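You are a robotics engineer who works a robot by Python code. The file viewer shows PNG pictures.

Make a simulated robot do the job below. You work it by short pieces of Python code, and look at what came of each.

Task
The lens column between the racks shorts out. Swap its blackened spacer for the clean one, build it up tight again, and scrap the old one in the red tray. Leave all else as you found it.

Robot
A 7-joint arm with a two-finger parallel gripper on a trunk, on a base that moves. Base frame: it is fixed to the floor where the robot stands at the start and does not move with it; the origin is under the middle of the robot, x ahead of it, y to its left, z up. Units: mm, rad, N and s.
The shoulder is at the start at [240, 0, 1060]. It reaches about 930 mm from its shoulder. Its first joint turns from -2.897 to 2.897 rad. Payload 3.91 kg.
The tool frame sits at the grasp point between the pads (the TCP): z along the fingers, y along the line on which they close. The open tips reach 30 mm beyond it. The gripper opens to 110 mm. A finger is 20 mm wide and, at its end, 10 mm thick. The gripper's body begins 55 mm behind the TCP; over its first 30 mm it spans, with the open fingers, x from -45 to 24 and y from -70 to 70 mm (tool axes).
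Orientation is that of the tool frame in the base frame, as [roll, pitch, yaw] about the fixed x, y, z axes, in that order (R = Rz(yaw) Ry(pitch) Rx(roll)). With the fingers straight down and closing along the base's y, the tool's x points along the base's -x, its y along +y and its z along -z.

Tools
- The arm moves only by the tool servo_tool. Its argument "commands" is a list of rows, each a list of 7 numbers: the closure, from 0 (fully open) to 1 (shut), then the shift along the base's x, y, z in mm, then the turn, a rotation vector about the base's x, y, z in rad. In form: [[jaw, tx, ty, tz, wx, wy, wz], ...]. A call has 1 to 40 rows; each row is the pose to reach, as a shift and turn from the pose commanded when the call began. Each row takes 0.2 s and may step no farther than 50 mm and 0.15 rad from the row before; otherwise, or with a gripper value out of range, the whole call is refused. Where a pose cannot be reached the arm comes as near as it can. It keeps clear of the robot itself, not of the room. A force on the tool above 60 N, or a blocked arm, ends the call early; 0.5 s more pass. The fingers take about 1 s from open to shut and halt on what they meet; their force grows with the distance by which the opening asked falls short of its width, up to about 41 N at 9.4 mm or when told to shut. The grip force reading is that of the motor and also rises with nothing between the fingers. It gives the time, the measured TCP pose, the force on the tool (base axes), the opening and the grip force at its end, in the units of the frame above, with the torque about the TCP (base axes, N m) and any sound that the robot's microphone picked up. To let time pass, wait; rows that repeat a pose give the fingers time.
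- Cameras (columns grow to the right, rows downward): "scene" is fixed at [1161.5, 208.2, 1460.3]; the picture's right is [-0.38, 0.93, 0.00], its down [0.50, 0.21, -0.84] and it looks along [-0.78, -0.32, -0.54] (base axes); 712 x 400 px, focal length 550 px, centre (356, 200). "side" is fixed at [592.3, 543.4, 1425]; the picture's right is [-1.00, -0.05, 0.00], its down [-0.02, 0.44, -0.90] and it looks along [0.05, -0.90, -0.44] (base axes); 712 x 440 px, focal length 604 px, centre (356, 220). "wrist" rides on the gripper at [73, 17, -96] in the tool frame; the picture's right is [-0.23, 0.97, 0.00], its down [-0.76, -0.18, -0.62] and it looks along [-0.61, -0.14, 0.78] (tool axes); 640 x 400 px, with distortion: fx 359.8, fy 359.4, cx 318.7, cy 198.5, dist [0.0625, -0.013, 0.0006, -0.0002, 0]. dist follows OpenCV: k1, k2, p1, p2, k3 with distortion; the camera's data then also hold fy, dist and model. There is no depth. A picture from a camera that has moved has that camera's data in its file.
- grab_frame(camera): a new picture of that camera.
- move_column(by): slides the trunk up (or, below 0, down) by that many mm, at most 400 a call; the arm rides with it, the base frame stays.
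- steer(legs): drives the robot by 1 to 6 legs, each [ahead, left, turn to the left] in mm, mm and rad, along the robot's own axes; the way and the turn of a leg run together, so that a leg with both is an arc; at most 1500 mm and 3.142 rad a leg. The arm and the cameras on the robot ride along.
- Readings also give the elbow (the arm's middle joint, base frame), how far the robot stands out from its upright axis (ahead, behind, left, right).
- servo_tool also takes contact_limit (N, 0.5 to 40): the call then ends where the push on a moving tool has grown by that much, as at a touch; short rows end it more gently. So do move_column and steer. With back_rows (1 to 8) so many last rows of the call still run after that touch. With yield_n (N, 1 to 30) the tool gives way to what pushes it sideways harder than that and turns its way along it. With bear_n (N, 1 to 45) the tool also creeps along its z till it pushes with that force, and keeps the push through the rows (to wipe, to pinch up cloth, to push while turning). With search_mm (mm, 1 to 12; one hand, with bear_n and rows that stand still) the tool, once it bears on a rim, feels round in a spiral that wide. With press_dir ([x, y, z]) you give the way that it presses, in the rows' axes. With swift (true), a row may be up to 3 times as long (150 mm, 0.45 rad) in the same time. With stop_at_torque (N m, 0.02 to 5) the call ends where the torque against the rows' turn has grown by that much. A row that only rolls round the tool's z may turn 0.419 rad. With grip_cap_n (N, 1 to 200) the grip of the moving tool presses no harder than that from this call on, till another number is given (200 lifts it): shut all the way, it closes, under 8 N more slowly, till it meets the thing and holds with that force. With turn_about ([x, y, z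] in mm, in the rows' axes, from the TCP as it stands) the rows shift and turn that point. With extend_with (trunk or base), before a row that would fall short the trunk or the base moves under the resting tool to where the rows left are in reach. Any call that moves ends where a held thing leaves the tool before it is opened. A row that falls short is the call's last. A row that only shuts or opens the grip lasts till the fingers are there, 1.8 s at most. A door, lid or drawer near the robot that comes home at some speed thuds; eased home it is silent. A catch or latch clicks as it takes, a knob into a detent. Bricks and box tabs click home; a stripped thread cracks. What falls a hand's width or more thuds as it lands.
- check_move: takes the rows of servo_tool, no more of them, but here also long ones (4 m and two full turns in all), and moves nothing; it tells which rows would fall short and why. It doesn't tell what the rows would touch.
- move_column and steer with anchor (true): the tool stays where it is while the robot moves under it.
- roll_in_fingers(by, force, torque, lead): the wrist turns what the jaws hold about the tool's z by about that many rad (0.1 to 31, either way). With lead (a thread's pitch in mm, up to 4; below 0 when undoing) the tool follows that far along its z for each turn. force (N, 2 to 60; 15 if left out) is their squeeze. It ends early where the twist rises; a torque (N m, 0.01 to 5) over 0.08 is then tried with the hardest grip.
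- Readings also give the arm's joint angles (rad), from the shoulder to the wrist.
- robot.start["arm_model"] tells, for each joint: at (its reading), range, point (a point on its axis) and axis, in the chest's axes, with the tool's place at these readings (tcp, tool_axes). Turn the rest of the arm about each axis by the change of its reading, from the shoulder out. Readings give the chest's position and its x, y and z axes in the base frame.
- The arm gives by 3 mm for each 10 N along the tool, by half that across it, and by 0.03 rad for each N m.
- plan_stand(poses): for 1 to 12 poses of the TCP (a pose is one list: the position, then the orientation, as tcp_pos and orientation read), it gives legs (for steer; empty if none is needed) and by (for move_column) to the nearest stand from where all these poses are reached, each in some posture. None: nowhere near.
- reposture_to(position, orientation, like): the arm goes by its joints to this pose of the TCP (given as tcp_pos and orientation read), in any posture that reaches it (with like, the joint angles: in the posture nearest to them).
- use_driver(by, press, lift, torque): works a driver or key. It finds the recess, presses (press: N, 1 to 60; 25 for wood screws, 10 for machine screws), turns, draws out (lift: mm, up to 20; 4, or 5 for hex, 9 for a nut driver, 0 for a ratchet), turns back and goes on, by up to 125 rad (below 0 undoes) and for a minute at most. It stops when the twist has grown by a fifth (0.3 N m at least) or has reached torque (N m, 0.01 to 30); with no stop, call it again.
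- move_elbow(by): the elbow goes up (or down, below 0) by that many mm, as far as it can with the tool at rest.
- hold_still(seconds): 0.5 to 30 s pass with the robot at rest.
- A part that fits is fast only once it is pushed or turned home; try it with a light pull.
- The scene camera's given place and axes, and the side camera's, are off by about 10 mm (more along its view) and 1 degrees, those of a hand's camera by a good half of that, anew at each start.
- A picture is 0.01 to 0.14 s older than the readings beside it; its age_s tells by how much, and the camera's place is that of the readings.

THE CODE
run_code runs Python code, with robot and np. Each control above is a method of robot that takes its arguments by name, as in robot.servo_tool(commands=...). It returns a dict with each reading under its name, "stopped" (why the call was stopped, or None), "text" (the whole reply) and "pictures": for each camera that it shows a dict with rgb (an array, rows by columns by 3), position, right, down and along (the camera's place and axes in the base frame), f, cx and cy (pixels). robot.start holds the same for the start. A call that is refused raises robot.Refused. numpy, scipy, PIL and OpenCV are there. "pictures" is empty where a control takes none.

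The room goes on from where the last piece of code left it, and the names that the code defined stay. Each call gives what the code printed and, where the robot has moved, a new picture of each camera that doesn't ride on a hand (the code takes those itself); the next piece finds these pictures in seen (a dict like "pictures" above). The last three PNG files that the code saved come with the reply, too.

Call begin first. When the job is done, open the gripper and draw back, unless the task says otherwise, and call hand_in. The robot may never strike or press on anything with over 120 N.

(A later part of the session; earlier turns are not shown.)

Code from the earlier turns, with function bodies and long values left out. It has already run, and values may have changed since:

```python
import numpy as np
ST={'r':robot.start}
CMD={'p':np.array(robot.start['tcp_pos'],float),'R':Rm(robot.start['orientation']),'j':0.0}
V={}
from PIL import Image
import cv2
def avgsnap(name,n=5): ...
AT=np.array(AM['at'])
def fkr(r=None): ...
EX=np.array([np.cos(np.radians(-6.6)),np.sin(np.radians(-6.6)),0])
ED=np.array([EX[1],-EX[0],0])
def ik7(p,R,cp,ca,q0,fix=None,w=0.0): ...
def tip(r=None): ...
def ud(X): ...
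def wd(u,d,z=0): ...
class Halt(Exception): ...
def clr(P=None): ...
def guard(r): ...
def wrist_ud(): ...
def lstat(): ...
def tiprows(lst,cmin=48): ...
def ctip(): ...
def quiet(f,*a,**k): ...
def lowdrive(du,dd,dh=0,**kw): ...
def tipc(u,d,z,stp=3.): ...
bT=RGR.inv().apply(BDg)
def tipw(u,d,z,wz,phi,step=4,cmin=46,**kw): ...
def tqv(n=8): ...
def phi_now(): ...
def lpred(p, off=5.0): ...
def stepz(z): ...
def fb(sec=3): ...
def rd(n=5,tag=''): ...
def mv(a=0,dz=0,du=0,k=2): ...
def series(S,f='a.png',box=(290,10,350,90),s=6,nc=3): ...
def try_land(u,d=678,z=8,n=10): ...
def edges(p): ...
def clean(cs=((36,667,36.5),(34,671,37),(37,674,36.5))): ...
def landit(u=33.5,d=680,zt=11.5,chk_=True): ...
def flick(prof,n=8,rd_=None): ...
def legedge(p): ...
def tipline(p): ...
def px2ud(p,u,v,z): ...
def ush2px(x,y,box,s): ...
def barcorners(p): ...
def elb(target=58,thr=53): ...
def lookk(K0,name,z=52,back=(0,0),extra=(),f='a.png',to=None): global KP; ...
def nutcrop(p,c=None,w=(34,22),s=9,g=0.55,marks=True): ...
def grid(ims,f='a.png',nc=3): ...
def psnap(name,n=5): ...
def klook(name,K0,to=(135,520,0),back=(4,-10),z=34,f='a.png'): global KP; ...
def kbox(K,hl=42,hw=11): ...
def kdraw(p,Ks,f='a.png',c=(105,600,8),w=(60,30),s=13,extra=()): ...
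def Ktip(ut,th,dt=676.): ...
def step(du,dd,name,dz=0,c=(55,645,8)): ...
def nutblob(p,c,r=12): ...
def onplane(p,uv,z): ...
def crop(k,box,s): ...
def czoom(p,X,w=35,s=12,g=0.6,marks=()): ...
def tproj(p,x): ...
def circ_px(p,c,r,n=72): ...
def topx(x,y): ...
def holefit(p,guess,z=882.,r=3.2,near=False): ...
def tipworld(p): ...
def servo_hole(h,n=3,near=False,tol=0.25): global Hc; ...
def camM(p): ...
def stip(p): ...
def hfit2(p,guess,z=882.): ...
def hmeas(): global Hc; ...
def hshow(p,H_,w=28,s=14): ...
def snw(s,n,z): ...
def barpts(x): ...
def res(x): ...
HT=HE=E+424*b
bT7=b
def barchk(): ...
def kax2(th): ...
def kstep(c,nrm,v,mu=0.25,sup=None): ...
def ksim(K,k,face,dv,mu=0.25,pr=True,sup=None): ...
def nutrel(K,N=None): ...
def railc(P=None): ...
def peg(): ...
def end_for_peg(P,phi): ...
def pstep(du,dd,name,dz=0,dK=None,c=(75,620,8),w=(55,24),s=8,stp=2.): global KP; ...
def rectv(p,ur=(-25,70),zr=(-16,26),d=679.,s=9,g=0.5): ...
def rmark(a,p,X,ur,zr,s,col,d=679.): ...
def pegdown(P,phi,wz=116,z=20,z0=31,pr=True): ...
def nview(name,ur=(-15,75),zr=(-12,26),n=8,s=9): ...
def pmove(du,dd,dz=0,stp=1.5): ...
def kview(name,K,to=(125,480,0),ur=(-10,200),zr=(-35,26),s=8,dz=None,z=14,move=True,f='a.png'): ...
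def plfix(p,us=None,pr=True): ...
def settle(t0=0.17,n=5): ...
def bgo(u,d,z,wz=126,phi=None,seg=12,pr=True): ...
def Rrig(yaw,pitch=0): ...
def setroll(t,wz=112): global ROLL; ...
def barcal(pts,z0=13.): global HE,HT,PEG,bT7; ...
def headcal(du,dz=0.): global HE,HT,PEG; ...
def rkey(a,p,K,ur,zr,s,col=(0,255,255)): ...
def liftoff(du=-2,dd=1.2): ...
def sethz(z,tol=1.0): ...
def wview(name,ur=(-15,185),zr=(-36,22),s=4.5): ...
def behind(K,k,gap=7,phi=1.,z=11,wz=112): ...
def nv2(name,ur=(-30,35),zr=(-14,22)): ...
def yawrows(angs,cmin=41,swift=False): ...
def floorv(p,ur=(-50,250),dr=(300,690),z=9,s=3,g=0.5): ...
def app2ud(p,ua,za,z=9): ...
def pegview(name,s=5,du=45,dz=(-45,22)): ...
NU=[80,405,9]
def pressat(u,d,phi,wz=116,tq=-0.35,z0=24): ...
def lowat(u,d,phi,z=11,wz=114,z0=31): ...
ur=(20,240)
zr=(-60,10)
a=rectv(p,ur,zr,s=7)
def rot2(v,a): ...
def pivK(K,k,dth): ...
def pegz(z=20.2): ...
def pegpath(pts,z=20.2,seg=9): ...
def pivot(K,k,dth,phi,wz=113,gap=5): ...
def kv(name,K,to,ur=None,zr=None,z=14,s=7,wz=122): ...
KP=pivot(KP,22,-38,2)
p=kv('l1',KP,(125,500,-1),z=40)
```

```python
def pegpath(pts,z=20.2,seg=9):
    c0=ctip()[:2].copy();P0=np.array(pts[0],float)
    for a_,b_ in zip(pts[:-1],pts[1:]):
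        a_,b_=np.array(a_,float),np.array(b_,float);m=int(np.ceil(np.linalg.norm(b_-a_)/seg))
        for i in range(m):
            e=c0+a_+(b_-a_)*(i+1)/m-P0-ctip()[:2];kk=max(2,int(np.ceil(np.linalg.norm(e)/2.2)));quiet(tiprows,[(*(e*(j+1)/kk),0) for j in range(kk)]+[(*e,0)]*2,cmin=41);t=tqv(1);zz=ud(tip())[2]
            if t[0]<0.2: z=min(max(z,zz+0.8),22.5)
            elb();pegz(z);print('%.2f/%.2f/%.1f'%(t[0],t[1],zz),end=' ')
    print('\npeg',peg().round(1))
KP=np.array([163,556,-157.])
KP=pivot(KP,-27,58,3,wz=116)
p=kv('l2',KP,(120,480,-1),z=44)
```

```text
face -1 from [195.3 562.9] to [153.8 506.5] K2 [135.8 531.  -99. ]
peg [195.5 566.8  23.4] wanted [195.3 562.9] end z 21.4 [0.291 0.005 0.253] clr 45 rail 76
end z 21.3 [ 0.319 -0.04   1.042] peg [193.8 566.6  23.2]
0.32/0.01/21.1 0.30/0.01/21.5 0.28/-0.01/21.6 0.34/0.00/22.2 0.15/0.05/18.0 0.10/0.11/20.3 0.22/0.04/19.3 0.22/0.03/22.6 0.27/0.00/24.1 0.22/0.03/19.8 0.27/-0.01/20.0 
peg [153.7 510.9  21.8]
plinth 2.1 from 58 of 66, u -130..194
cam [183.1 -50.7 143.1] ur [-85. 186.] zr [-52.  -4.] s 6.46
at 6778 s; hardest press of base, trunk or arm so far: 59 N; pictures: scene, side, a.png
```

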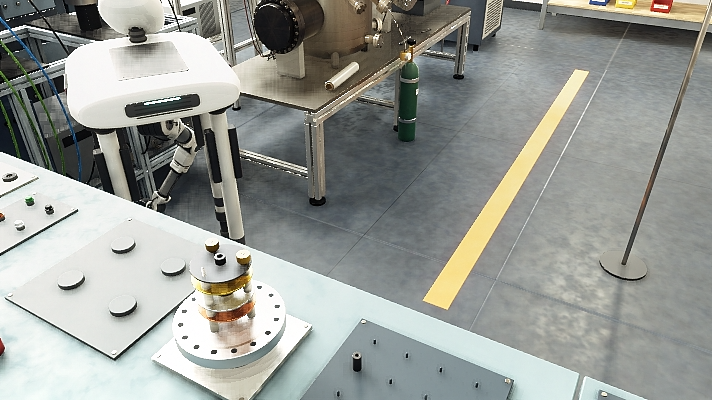

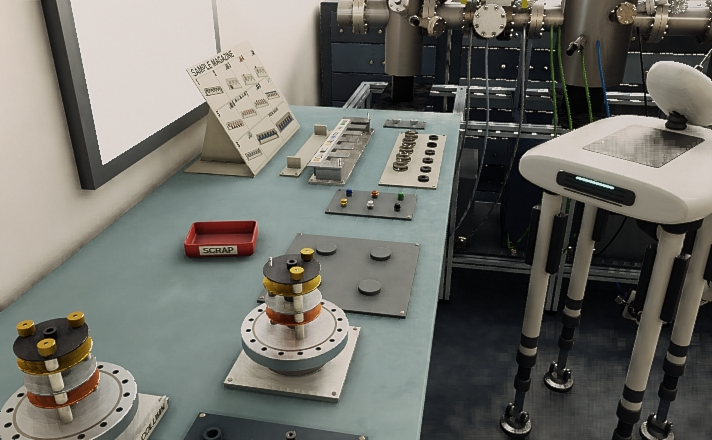

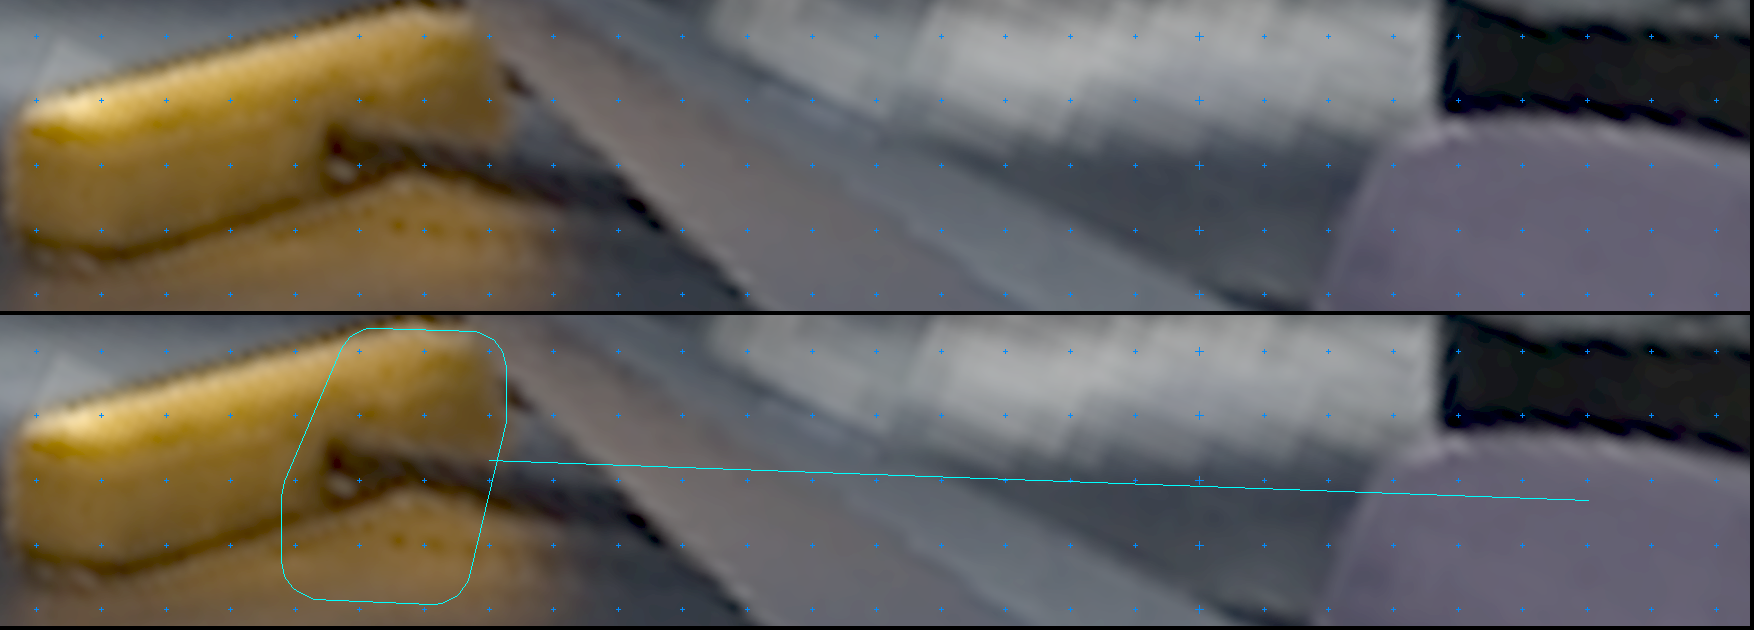

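```python
def kfits(p,Ks,ur,zr,s=6,nc=2):
    a=rectv(p,ur,zr,s=s);grid([rkey(a.copy(),p,np.array(K,float),ur,zr,s) for K in Ks],nc=nc)
kfits(p,[(152,545,-131),(152,548,-135),(153,542,-135),(151,546,-138)],(60,200),(-55,5))
```

```text
at 6778 s; hardest press of base, trunk or arm so far: 59 N; pictures: a.png
```

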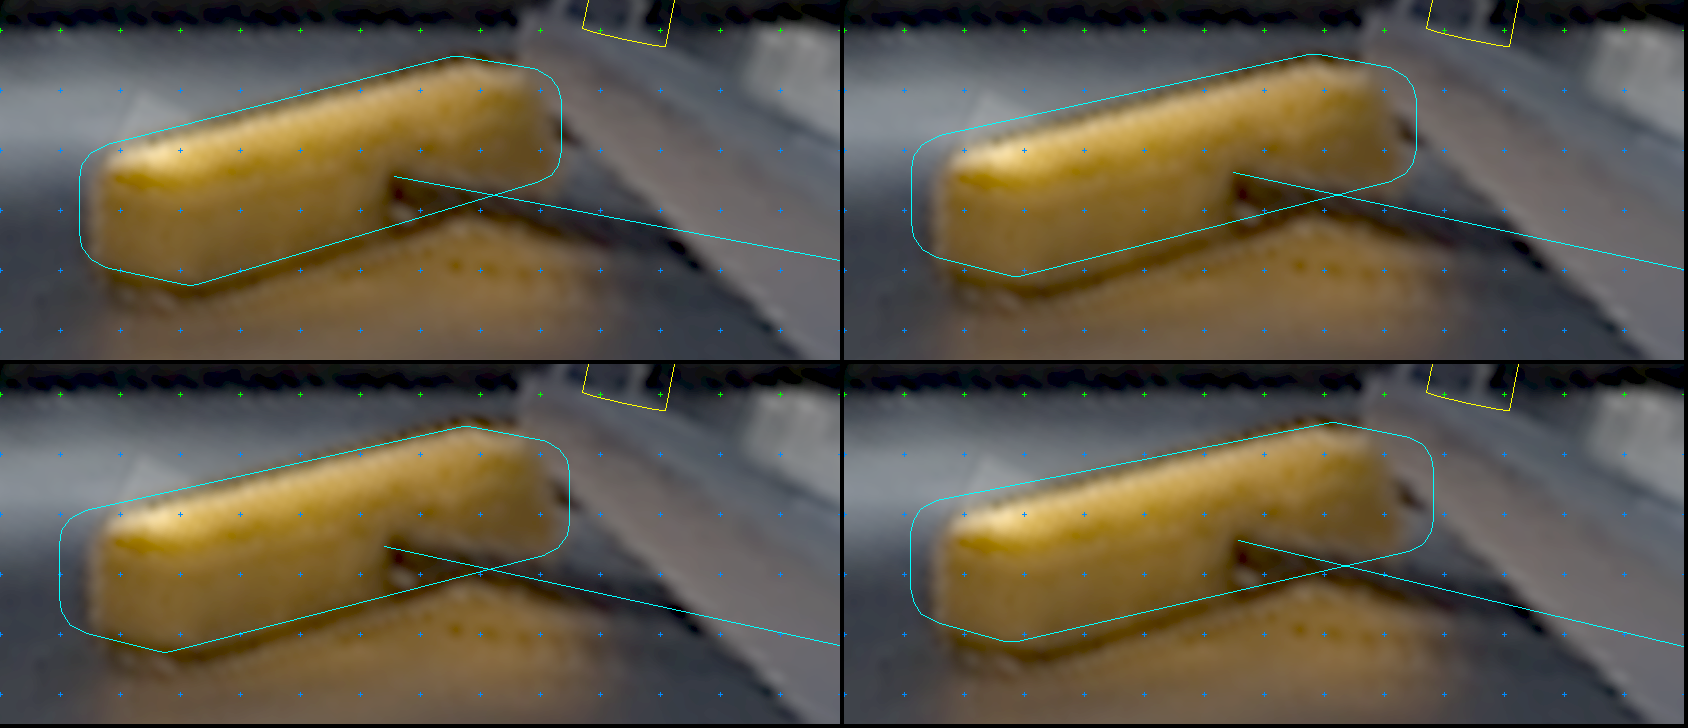

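```python
def lowpath(pts,z=8.5,wz=110,seg=12,pr=True):
    """pts: (u,d,phi) of the bar's end, kept low"""
    for b in pts:
        a_=np.array([*ctip()[:2],phi_now()]);b=np.array(b,float);m=max(1,int(np.ceil(max(np.linalg.norm((b-a_)[:2])/seg,abs(b[2]-a_[2])/1.0))))
        for i in range(m):
            x=a_+(b-a_)*(i+1)/m;zc=ctip()[2];e=z-ud(tip())[2];zc=np.clip(zc+0.5*e*(abs(e)>1),z-3,z+2.5)
            quiet(tipw,x[0],x[1],zc,wz,x[2],step=2.5,cmin=42);t=tqv(1);elb()
            if pr: print('%.2f/%.2f/%.0f'%(t[0],t[1],ud(tip())[2]),end=' ')
            if railc()<43 or (wrist_ud()[1]>-330 and -125<wrist_ud()[0]<66): raise Halt('frame')
    print();lstat()
KP=np.array([152,541,-129.])
lowat(201,536,3,z=9,wz=111)
lowpath([(170,528,2),(150,530,1)],z=9,wz=111)
KP=np.array([131,531,-94.]);p=kv('l3',KP,None)
```

```text
end z 9.2 [ 0.301 -0.01   0.544] peg [200.4 525.4  11.5]
end [200.7 537.2   9.4]
0.27/0.00/9 0.30/0.06/10 0.28/0.08/13 0.31/0.01/8 0.32/-0.04/8 
q [ 0.33  1.   -2.55  1.19 -1.32 -1.   -1.69] h 642.3 clr 53 base [ 378. -617.] el [   6. -244.  424.] wr [107.9 -97.6 111.4] phi 1.02 pitch -9.65 tip [148.6 531.3   7.7]
plinth 0.2 from 76 of 77, u -37..215
cam [195.5  -0.7 129.1] ur [-97. 175.] zr [-52.  -4.] s 6.44
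at 6810 s; hardest press of base, trunk or arm so far: 59 N; pictures: scene, side, a.png
```

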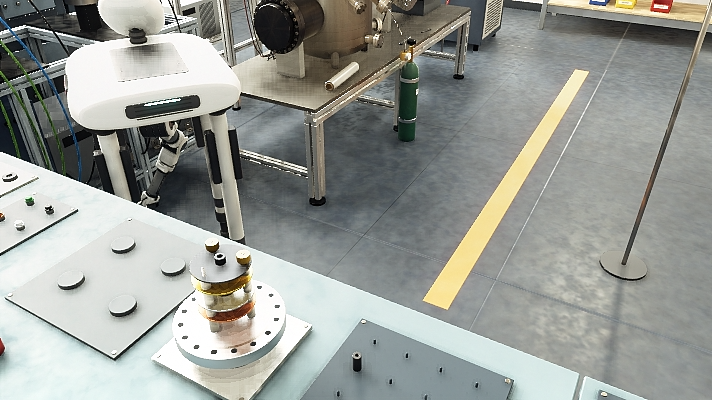

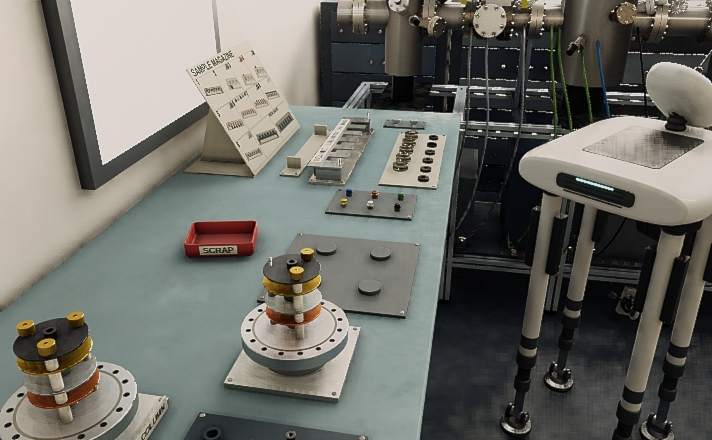

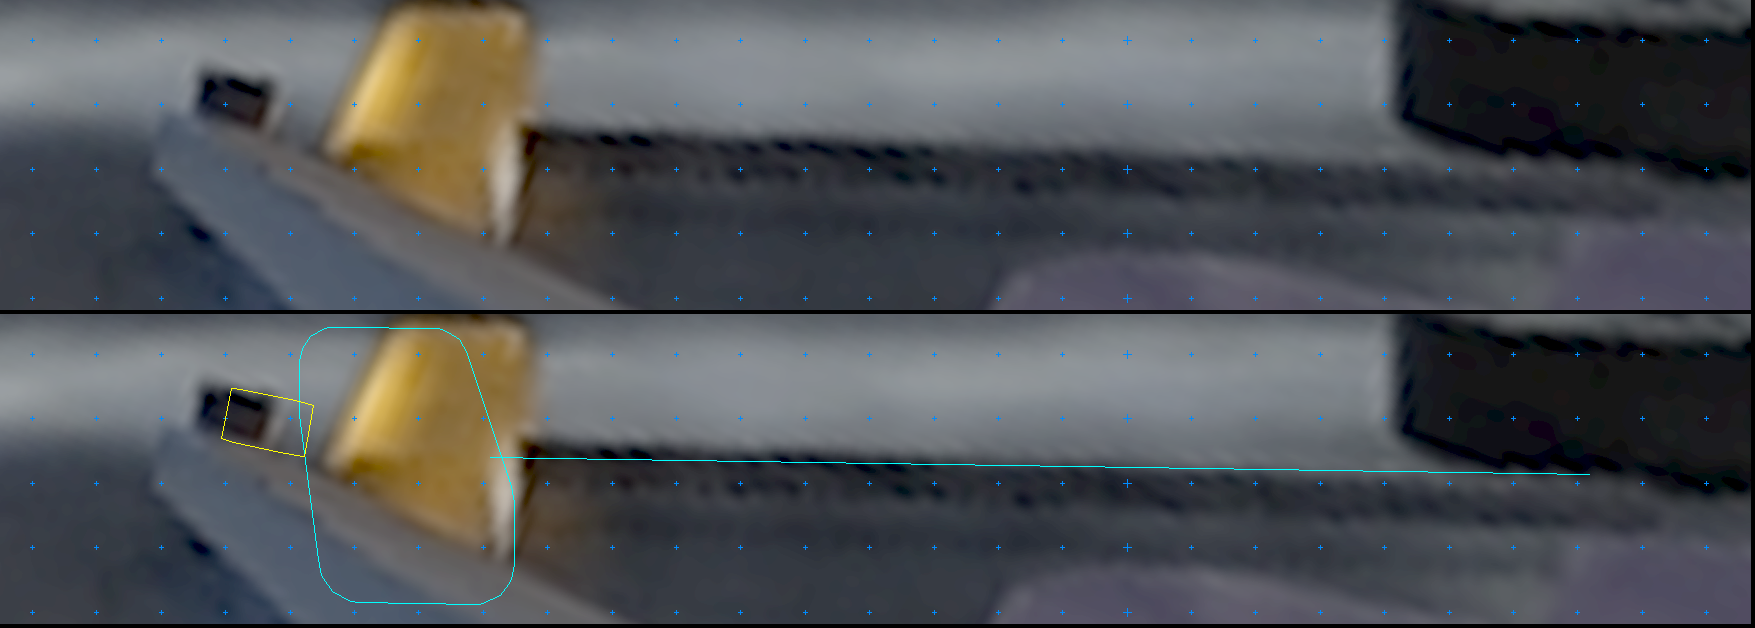

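```python
headcal(4.0);KP=np.array([126,533,-102.])
print(ctip(),phi_now())
lowpath([(156,553,-2),(135,553,-3.5),(100,545,-6.5),(70,537,-9)],z=9,wz=111)
KP=np.array([48,518,-99.]);p=kv('l4',KP,None)
```

```text
[154.02845665 530.0741301    7.50742292] 1.000000000000022
0.32/0.04/8 0.27/0.02/10 0.28/0.00/9 0.28/0.02/11 0.27/0.05/9 0.25/0.09/9 0.29/0.07/10 0.27/0.06/10 0.29/0.06/8 0.29/0.07/9 0.29/0.06/11 0.25/0.05/8 0.29/0.06/12 
q [ 0.26  1.01 -2.55  1.2  -1.06 -1.1  -1.8 ] h 641.3 clr 53 base [ 378. -617.] el [  18. -229.  425.] wr [132.1 -89.2 111.2] phi -8.94 pitch -9.33 tip [ 67.3 538.5  11.8]
plinth 2.8 from 60 of 60, u -211..110
cam [203.4  21.3 132.2] ur [-230.   60.] zr [-58. -10.] s 6.04
at 6839 s; hardest press of base, trunk or arm so far: 59 N; pictures: scene, side, a.png
```

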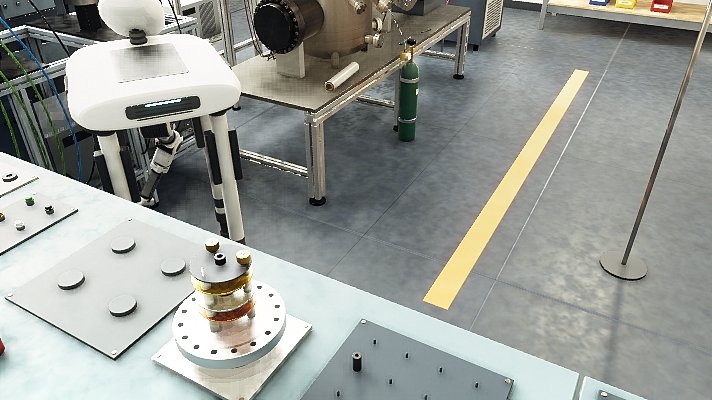

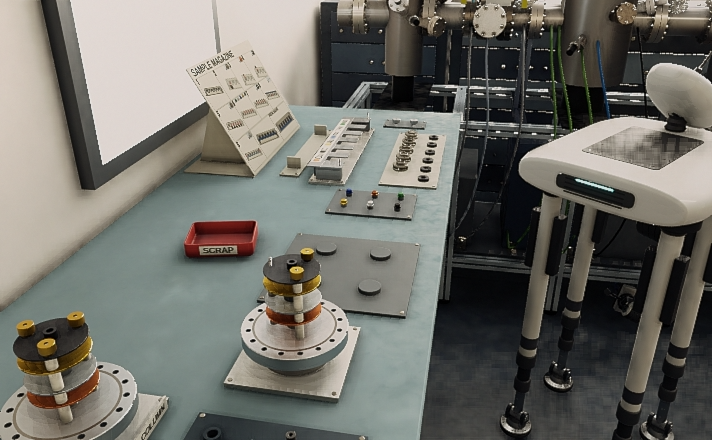

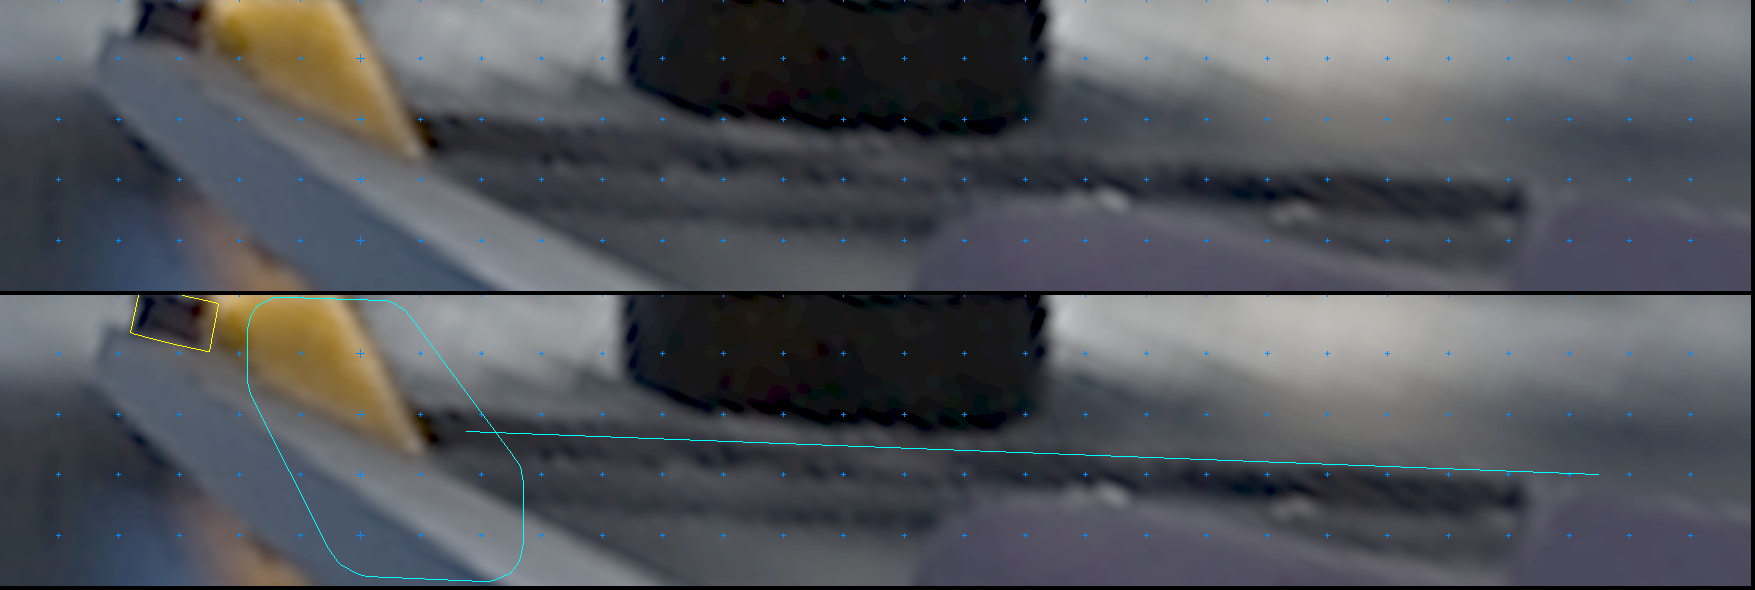

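```python
lowpath([(30,523,-12),(-10,510,-15)],z=9,wz=111)
KP=np.array([-27,492,-105.]);p=kv('l5',KP,None,zr=(-65,0))
```

```text
0.30/0.08/8 0.34/0.10/8 0.32/0.08/9 0.22/0.06/7 0.29/0.05/9 0.33/0.07/8 0.31/0.09/12 0.29/0.05/11 
q [ 0.38  0.98 -2.52  1.23 -1.08 -1.1  -1.86] h 640.8 clr 47 base [ 378. -617.] el [   2. -258.  415.] wr [ 118.2 -106.5  109.7] phi -14.99 pitch -9.31 tip [-12.4 510.9  10.6]
plinth 1.7 from 59 of 60, u -358..5
cam [175.4  13.1 129.4] ur [-359.  -44.] zr [-65   0] s 5.55
at 6858 s; hardest press of base, trunk or arm so far: 59 N; pictures: scene, side, a.png
```

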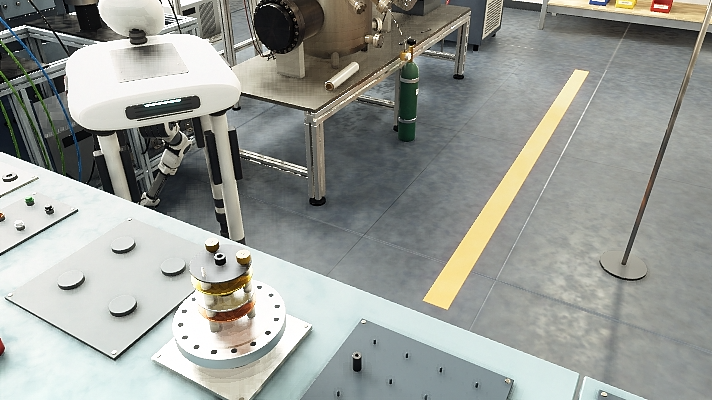

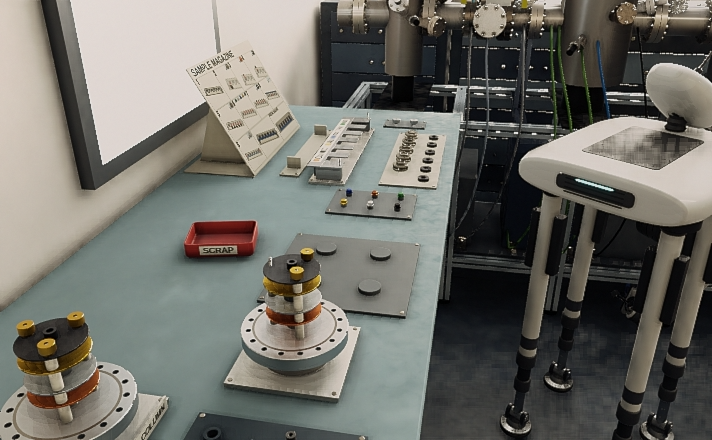

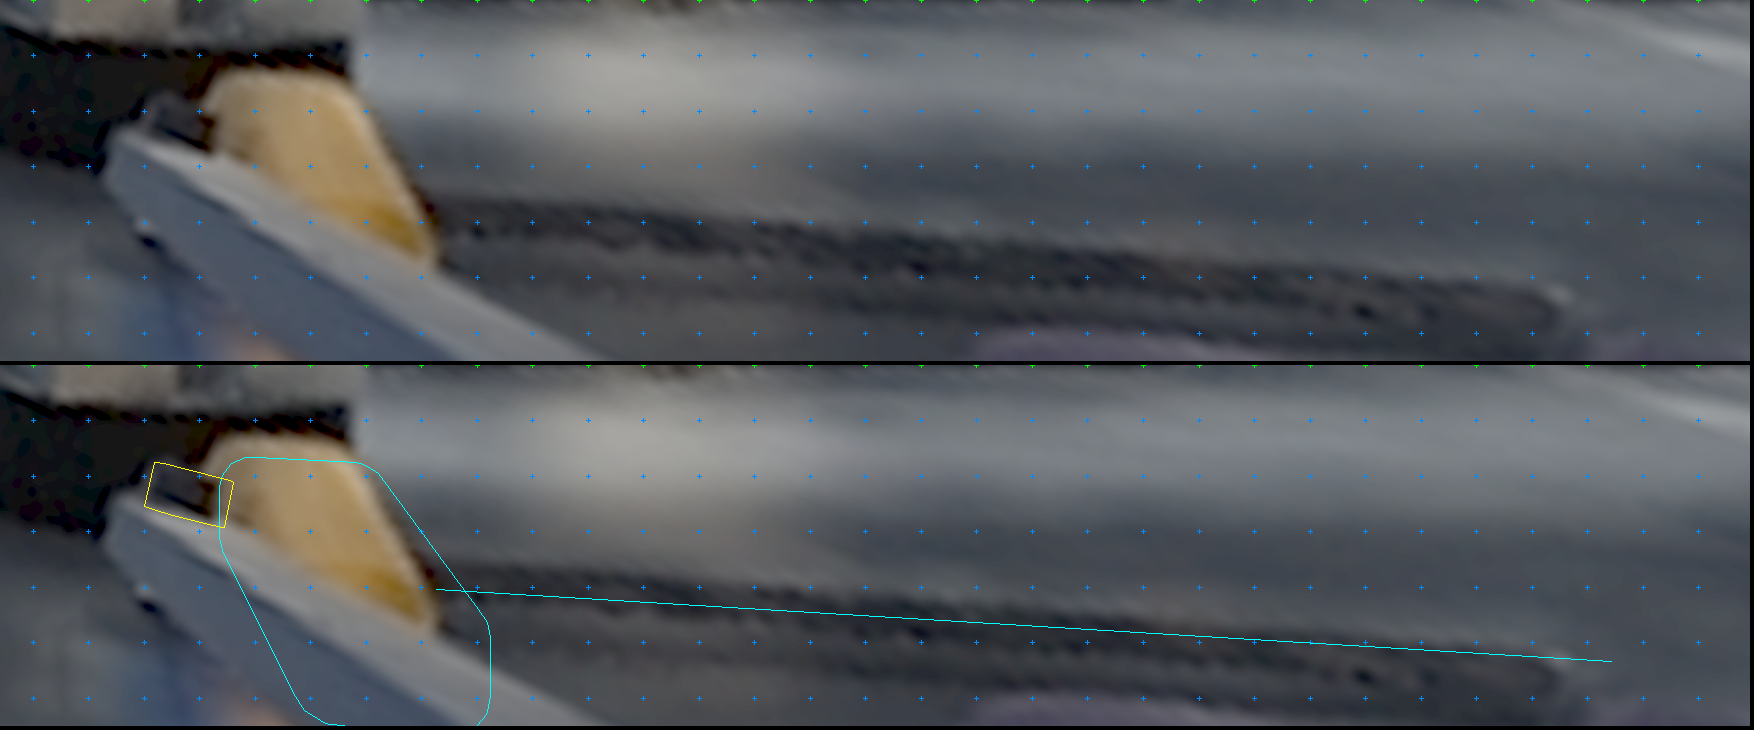

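```python
elb(58,56);lowpath([(-58,488,-18)],z=9,wz=112)
KP=np.array([-75,480,-110.]);p=kv('l6',KP,None,zr=(-75,0))
```

```text
0.26/0.03/9 0.27/0.10/9 0.29/0.09/10 0.29/0.11/8 0.24/0.11/9 
q [ 0.46  0.98 -2.52  1.25 -1.1  -1.09 -1.87] h 639.9 clr 46 base [ 378. -617.] el [ -12. -277.  415.] wr [ 100.5 -120.   109.6] phi -17.46 pitch -9.49 tip [-56.5 491.    8.6]
plinth 0.1 from 59 of 64, u -400..-106
cam [153.3   1.  129.4] ur [-440. -108.] zr [-75   0] s 5.28
at 6870 s; hardest press of base, trunk or arm so far: 59 N; pictures: scene, side, a.png
```

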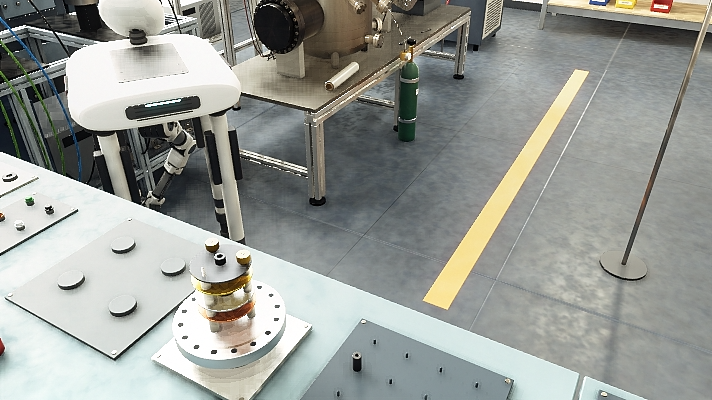

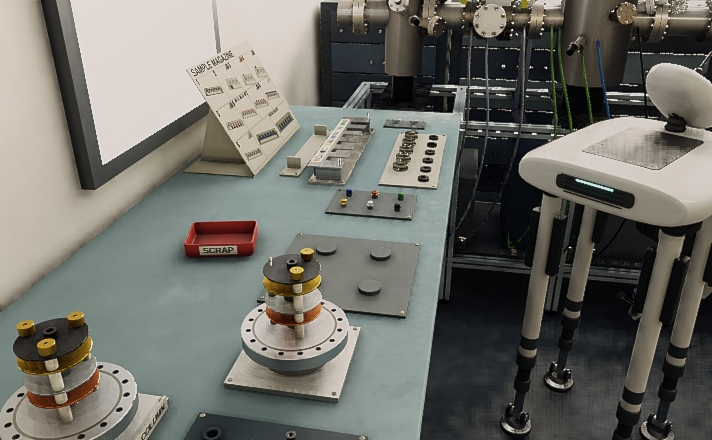

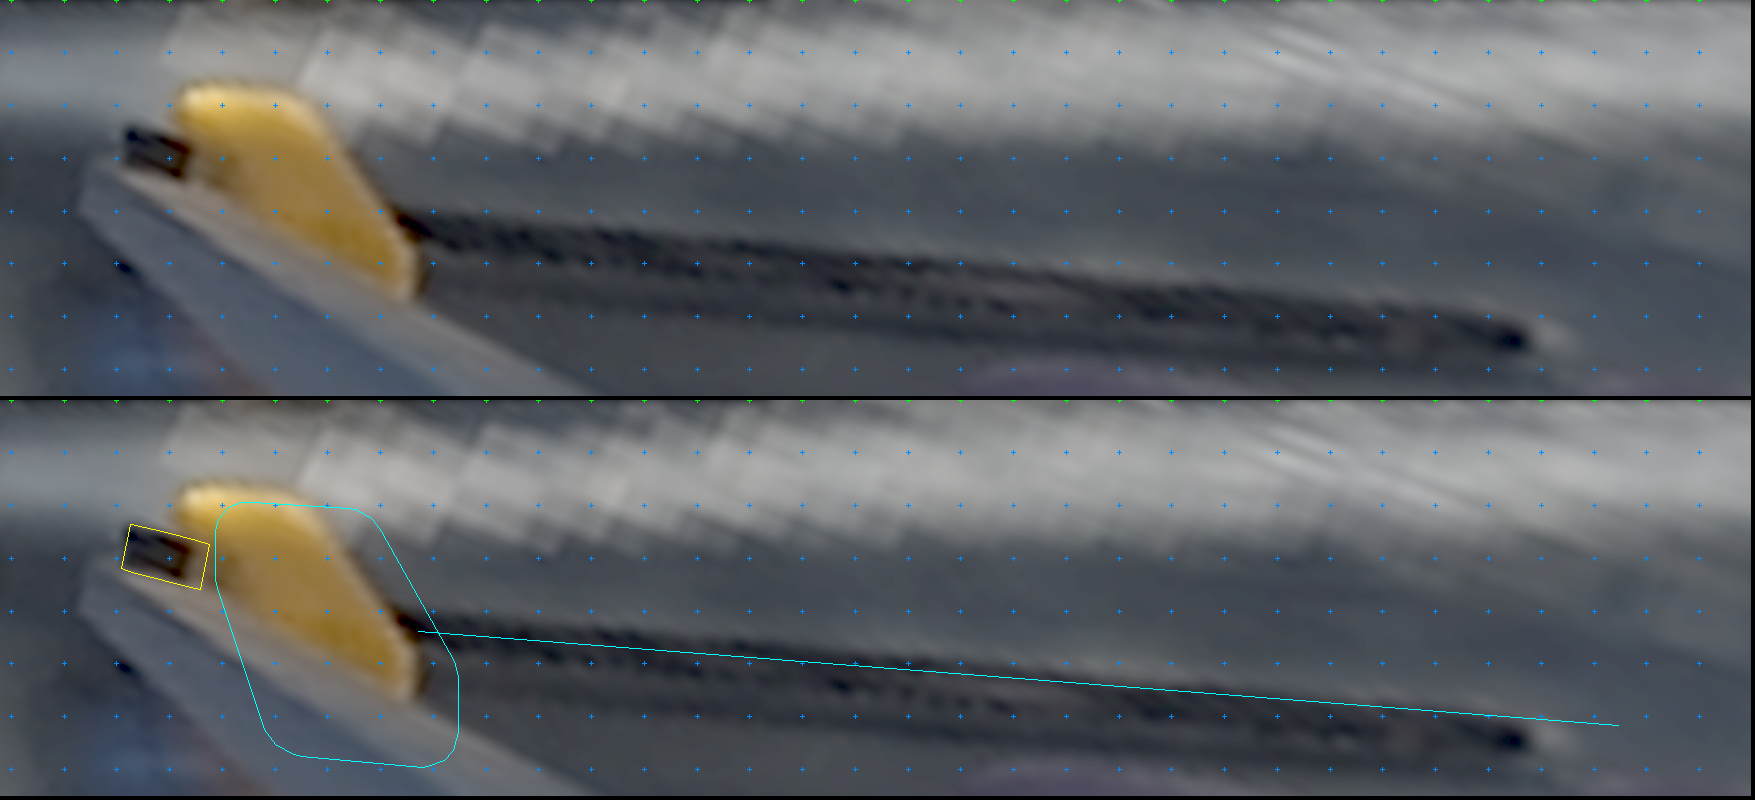

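```python
headcal(1.2);KP=np.array([-71,487,-112.])
def barphi(phi): return np.radians(phi)+np.arctan2(bT7[0],bT7[2])-np.arctan2(bT[0],bT[2])
print('true bar angle at phi 0: %.1f'%np.degrees(barphi(0)), np.degrees(np.arctan2((CMD['R'].apply(HT-AT if False else HT))@EX,(CMD['R'].apply(HT))@ED)),phi_now())
def endfor(K,k,gap,phi):
    s,n=kax2(K[2]);f=np.radians(phi-1);l=np.array([np.cos(f),-np.sin(f)]);return K[:2]+k*n-(11+gap)*s+7*l*np.clip(-(s@l)/0.15,-1,1)+[0,3]
def epivot(K,k,dth,phi,phi2=None,wz=112,z=10,gap=7,start=True):
    """the bar's end pushes the rear face at k; k>0 turns theta down, k<0 up"""
    assert dth*k<0;phi2=phi if phi2 is None else phi2;m=max(1,int(np.ceil(abs(dth)/10)))
    if start: E=endfor(K,k,gap,phi);lowat(E[0],E[1],phi,z=z,wz=wz)
    pts=[(*endfor(pivK(K,k,dth*i/m)[1],k,0,phi+(phi2-phi)*i/m),phi+(phi2-phi)*i/m) for i in range(m+1)];lowpath(pts,z=z,wz=wz);K2=pivK(K,k,dth)[1];print('K2',K2.round(1),'tip',(K2[:2]+141*kax2(K2[2])[0]).round(1));return K2
quiet(tipw,-45,497,9,112,-17,step=3,cmin=42);quiet(tipc,-45,497,36);elb();bgo(-30,530,40,118,-15,seg=12);elb(58,56)
lowdrive(0,-85,contact_limit=15);elb()
KP=epivot(KP,-28,55,-16,-20)
p=kv('l7',KP,None)
```

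```text
true bar angle at phi 0: -1.7 -18.400946003671354 -17.999999999999993
min clr 47
q [ 0.38  1.01 -2.5   1.2  -1.11 -1.08 -1.81] h 638.6 clr 51 base [ 378. -617.] el [  -6. -255.  423.] wr [ 97.7 -90.2 118.3] phi -14.65 pitch -7.25 tip [-28.9 531.4  42.3]
after drive clr 53
q [ 0.37  1.02 -2.51  1.2  -1.08 -1.1  -1.81] h 637.0 clr 48 base [ 371. -699.] el [  -5. -335.  424.] wr [  93.9 -171.2  117.7] phi -15.19 pitch -7.18 tip [-38.5 449.3  42.4]
end z 9.4 [ 0.306  0.02  -0.495] peg [-34.3 461.4  11.7]
end [-37.9 472.8   9.6]
0.31/0.06/9 0.32/0.05/12 0.30/0.00/9 0.29/0.03/10 0.31/0.01/13 0.28/0.02/6 0.32/0.03/9 
q [ 0.26  1.02 -2.51  1.05 -0.94 -1.05 -1.73] h 636.0 clr 50 base [ 371. -699.] el [  13. -310.  424.] wr [  78.1 -139.9  113. ] phi -19.94 pitch -9.76 tip [-103.9  463.7    9.4]
K2 [-106.2  487.6  -57. ] tip [-224.4  564.4]
plinth -1.5 from 55 of 61, u -400..-124
cam [124.4 -17.2 132.1] ur [-318. -132.] zr [-65.  -4.] s 7.00
at 6914 s; hardest press of base, trunk or arm so far: 59 N; pictures: scene, side, a.png
```

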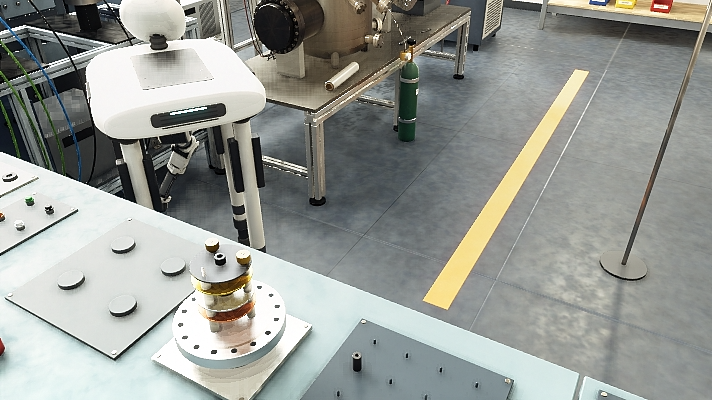

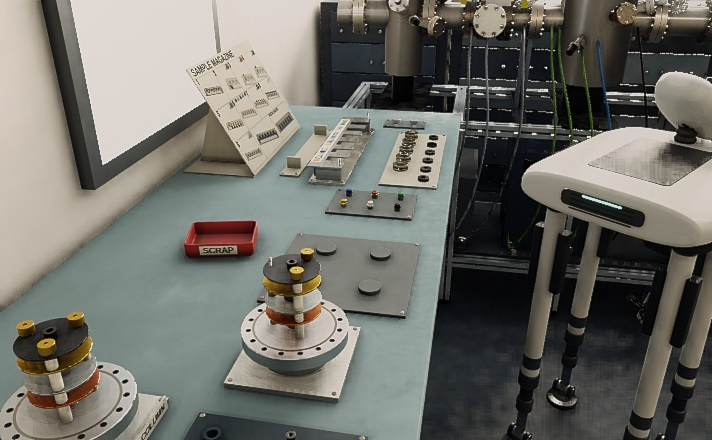

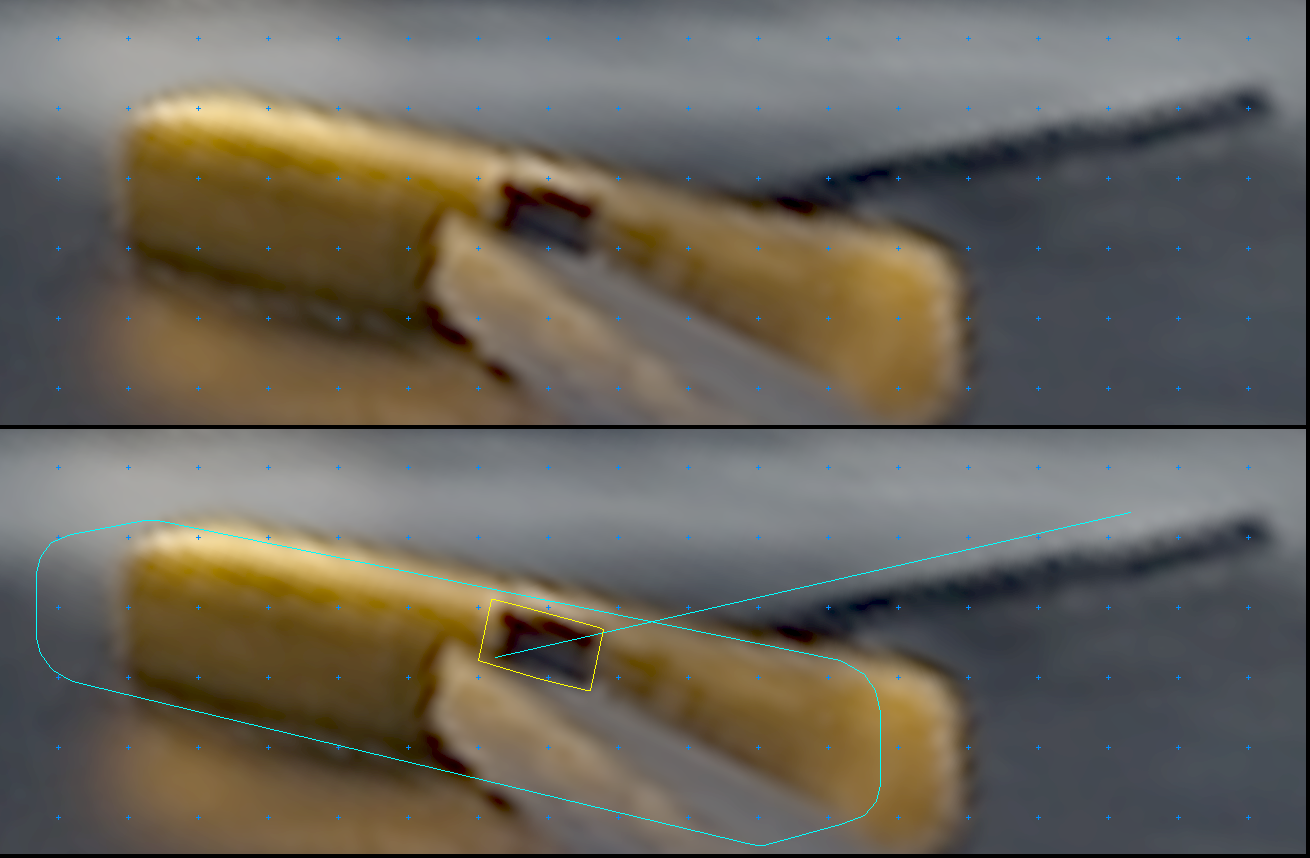

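```python
KP=np.array([-115,487,-59.])
pmove(4,-4,0,2);quiet(tipc,*ctip()[:2],42);elb();bgo(60,440,42,118,-5,seg=18)
def nutview(name,N,s=6):
    p=plfix(avgsnap(name,5));V[name]=p;c=ud(p['position']);t=(679-c[1])/(N[1]-c[1]);ua=c[0]+(N[0]-c[0])*t;za=c[2]+(9-c[2])*t;ur=(ua-50*t,ua+50*t);zr=(za-25*t,za+45*t)
    a=rectv(p,ur,zr,s=s/t*1.3);cv2.circle(a,rmark(a,p,wd(*N[:2],9),ur,zr,s/t*1.3,(255,0,0)),int(9*s*1.3),(255,0,0),1);print('cam',c.round(1),'px/mm %.1f'%(s*1.3),'px per mm of depth %.2f'%(s*1.3*(c[2]-9)/(N[1]-c[1])),'line of sight %.0f'%(np.degrees(np.arctan2(c[1]-N[1],c[0]-N[0]))%360));return a
Image.fromarray(nutview('m1',NU,8)).save('a.png')
```

```text
peg [-95.2 450.1  11.3] [ 0.311  0.025 -0.24 ] clr 46 rail 157
min clr 43
q [ 0.46  1.03 -2.53  1.27 -1.32 -1.02 -1.75] h 632.6 clr 46 base [ 371. -699.] el [ -23. -355.  424.] wr [  82.3 -193.3  117.4] phi -5.22 pitch -7.14 tip [ 59.3 440.8  42.6]
plinth -0.2 from 75 of 80, u -247..110
cam [156.5 -88.7 141.2] px/mm 10.4 px per mm of depth 2.78 line of sight 279
at 6942 s; hardest press of base, trunk or arm so far: 59 N; pictures: scene, side, a.png
```

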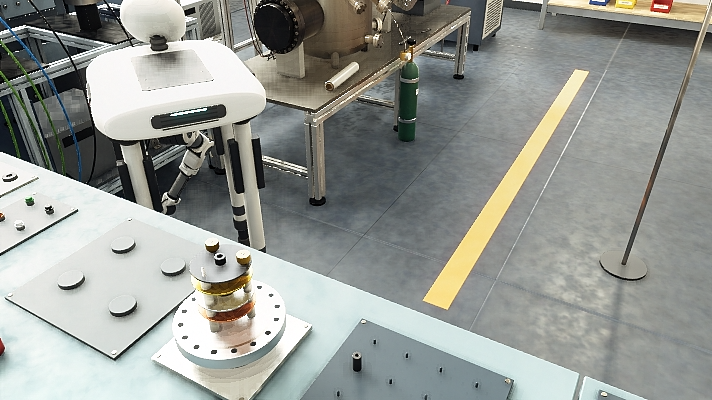

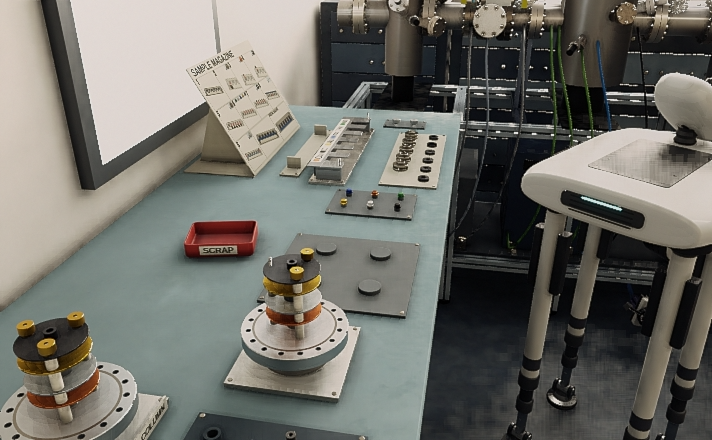

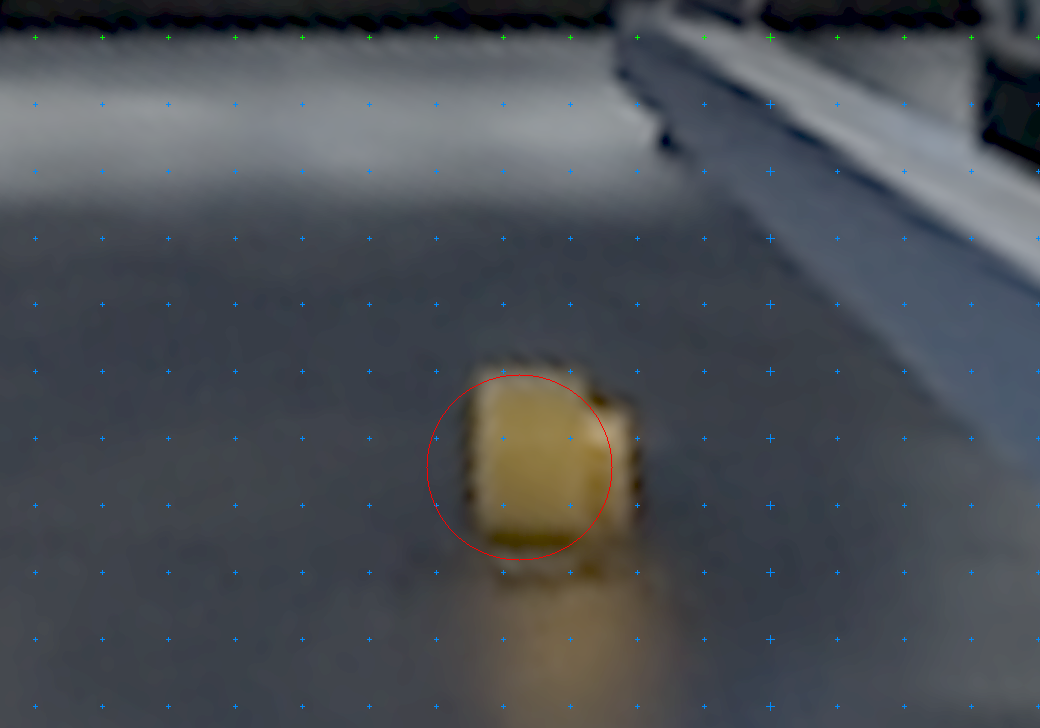

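```python
r=ST['r'];off=np.array(r['tcp_pos'])-fkr()[2]
for dh in(0,20,40,60):
    cp=np.array(r['chest position'])+[0,0,dh];q,e,P=ik7(CMD['p']-off,CMD['R'],cp,r['chest axes'],np.array(r['joint angles']),w=5.);print(dh,q.round(2),'err %.1f clr %.0f'%(e,clr(P)),ud(P[3]).round(0))
print(r['text'])
```

```text
0 [ 0.46  1.04 -2.53  1.27 -1.32 -1.02 -1.74] err 0.0 clr 46 [ -24. -355.  425.]
20 [ 0.43  0.99 -2.54  1.18 -1.34 -1.03 -1.7 ] err 0.0 clr 55 [ -10. -352.  431.]
40 [ 0.39  0.94 -2.54  1.08 -1.36 -1.04 -1.64] err 0.1 clr 62 [   7. -349.  437.]
60 [ 0.34  0.88 -2.54  0.96 -1.38 -1.06 -1.58] err 0.1 clr 66 [  26. -346.  442.]
clock: 6942.4
tcp_pos: [-385.2, -1509.7, 100.4]
orientation: [1.656, -0.23, -0.04]
contact_force: [0.3, 0.3, -1.0]
ft_torque: [0.28, -0.09, -0.02]
opening: 8.2
gripper_force: 40.9
joint angles: [0.456, 1.035, -2.531, 1.269, -1.316, -1.023, -1.747]
elbow: [-468.7, -1132.0, 424.5]
trunk travel left (down, up): [-150.0, 533.0]
robot x, y, heading: [-35.6, -835.9, -2.327]
stands out: [763.0, 340.0, 340.0, 340.0]
chest position: [-129.6, -937.2, 632.6]
chest axes: [[-0.6846, -0.7289, -0.0001], [0.7289, -0.6846, -0.0001], [0.0, -0.0001, 1.0]]
hardest press of base, trunk or arm so far: 59 N
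stops so far: 12
at 6942 s; hardest press of base, trunk or arm so far: 59 N; pictures: none, as the robot has not moved
```

```python
def colanch(h=678):
    by=h-ST['r']['chest position'][2]
    if abs(by)<8: return
    r=robot.move_column(by=float(by),anchor=True);guard(r);ST['r']=r;quiet(tiprows,[(0,0,0)]*2,cmin=41);lstat()
colanch(676);NU=[78.5,408,9]
lowat(99,405.5,-2,z=10,wz=114,z0=36)
ims=[nutview('m2',NU,4)]
for i in range(3):
    pmove(-4.5,0,0,1.2);ims.append(nutview('m3%d'%i,NU,4))
grid(ims,nc=2)
```

```text
q [ 0.37  0.93 -2.54  1.05 -1.35 -1.06 -1.63] h 676.6 clr 64 base [ 371. -699.] el [  11. -346.  438.] wr [  80.7 -193.   117.4] phi -5.20 pitch -7.16 tip [ 57.8 441.1  42.5]
end z 8.5 [ 0.24   0.    -0.412] peg [ 99.  394.3  12.7]
end [ 98.  406.2  10.3]
plinth 0.8 from 86 of 86, u -223..137
cam [ 167.5 -122.6  134.1] px/mm 5.2 px per mm of depth 1.23 line of sight 280
peg [ 95.6 395.9  11.2] [ 0.289  0.    -0.304] clr 47 rail 231
plinth 2.6 from 84 of 84, u -223..134
cam [ 164.1 -121.5  133.6] px/mm 5.2 px per mm of depth 1.22 line of sight 279
peg [ 91.3 394.4   9.8] [0.282 0.    0.629] clr 48 rail 233
plinth 2.0 from 83 of 86, u -226..131
cam [ 160.3 -121.4  133.1] px/mm 5.2 px per mm of depth 1.22 line of sight 279
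peg [ 86.8 394.7  10.2] [ 0.305 -0.04   0.483] clr 47 rail 232
plinth 3.4 from 4 of 4, u -64..116
cam [ 155.9 -120.6  133.1] px/mm 5.2 px per mm of depth 1.22 line of sight 278
at 6965 s; hardest press of base, trunk or arm so far: 59 N; pictures: scene, side, a.png
```

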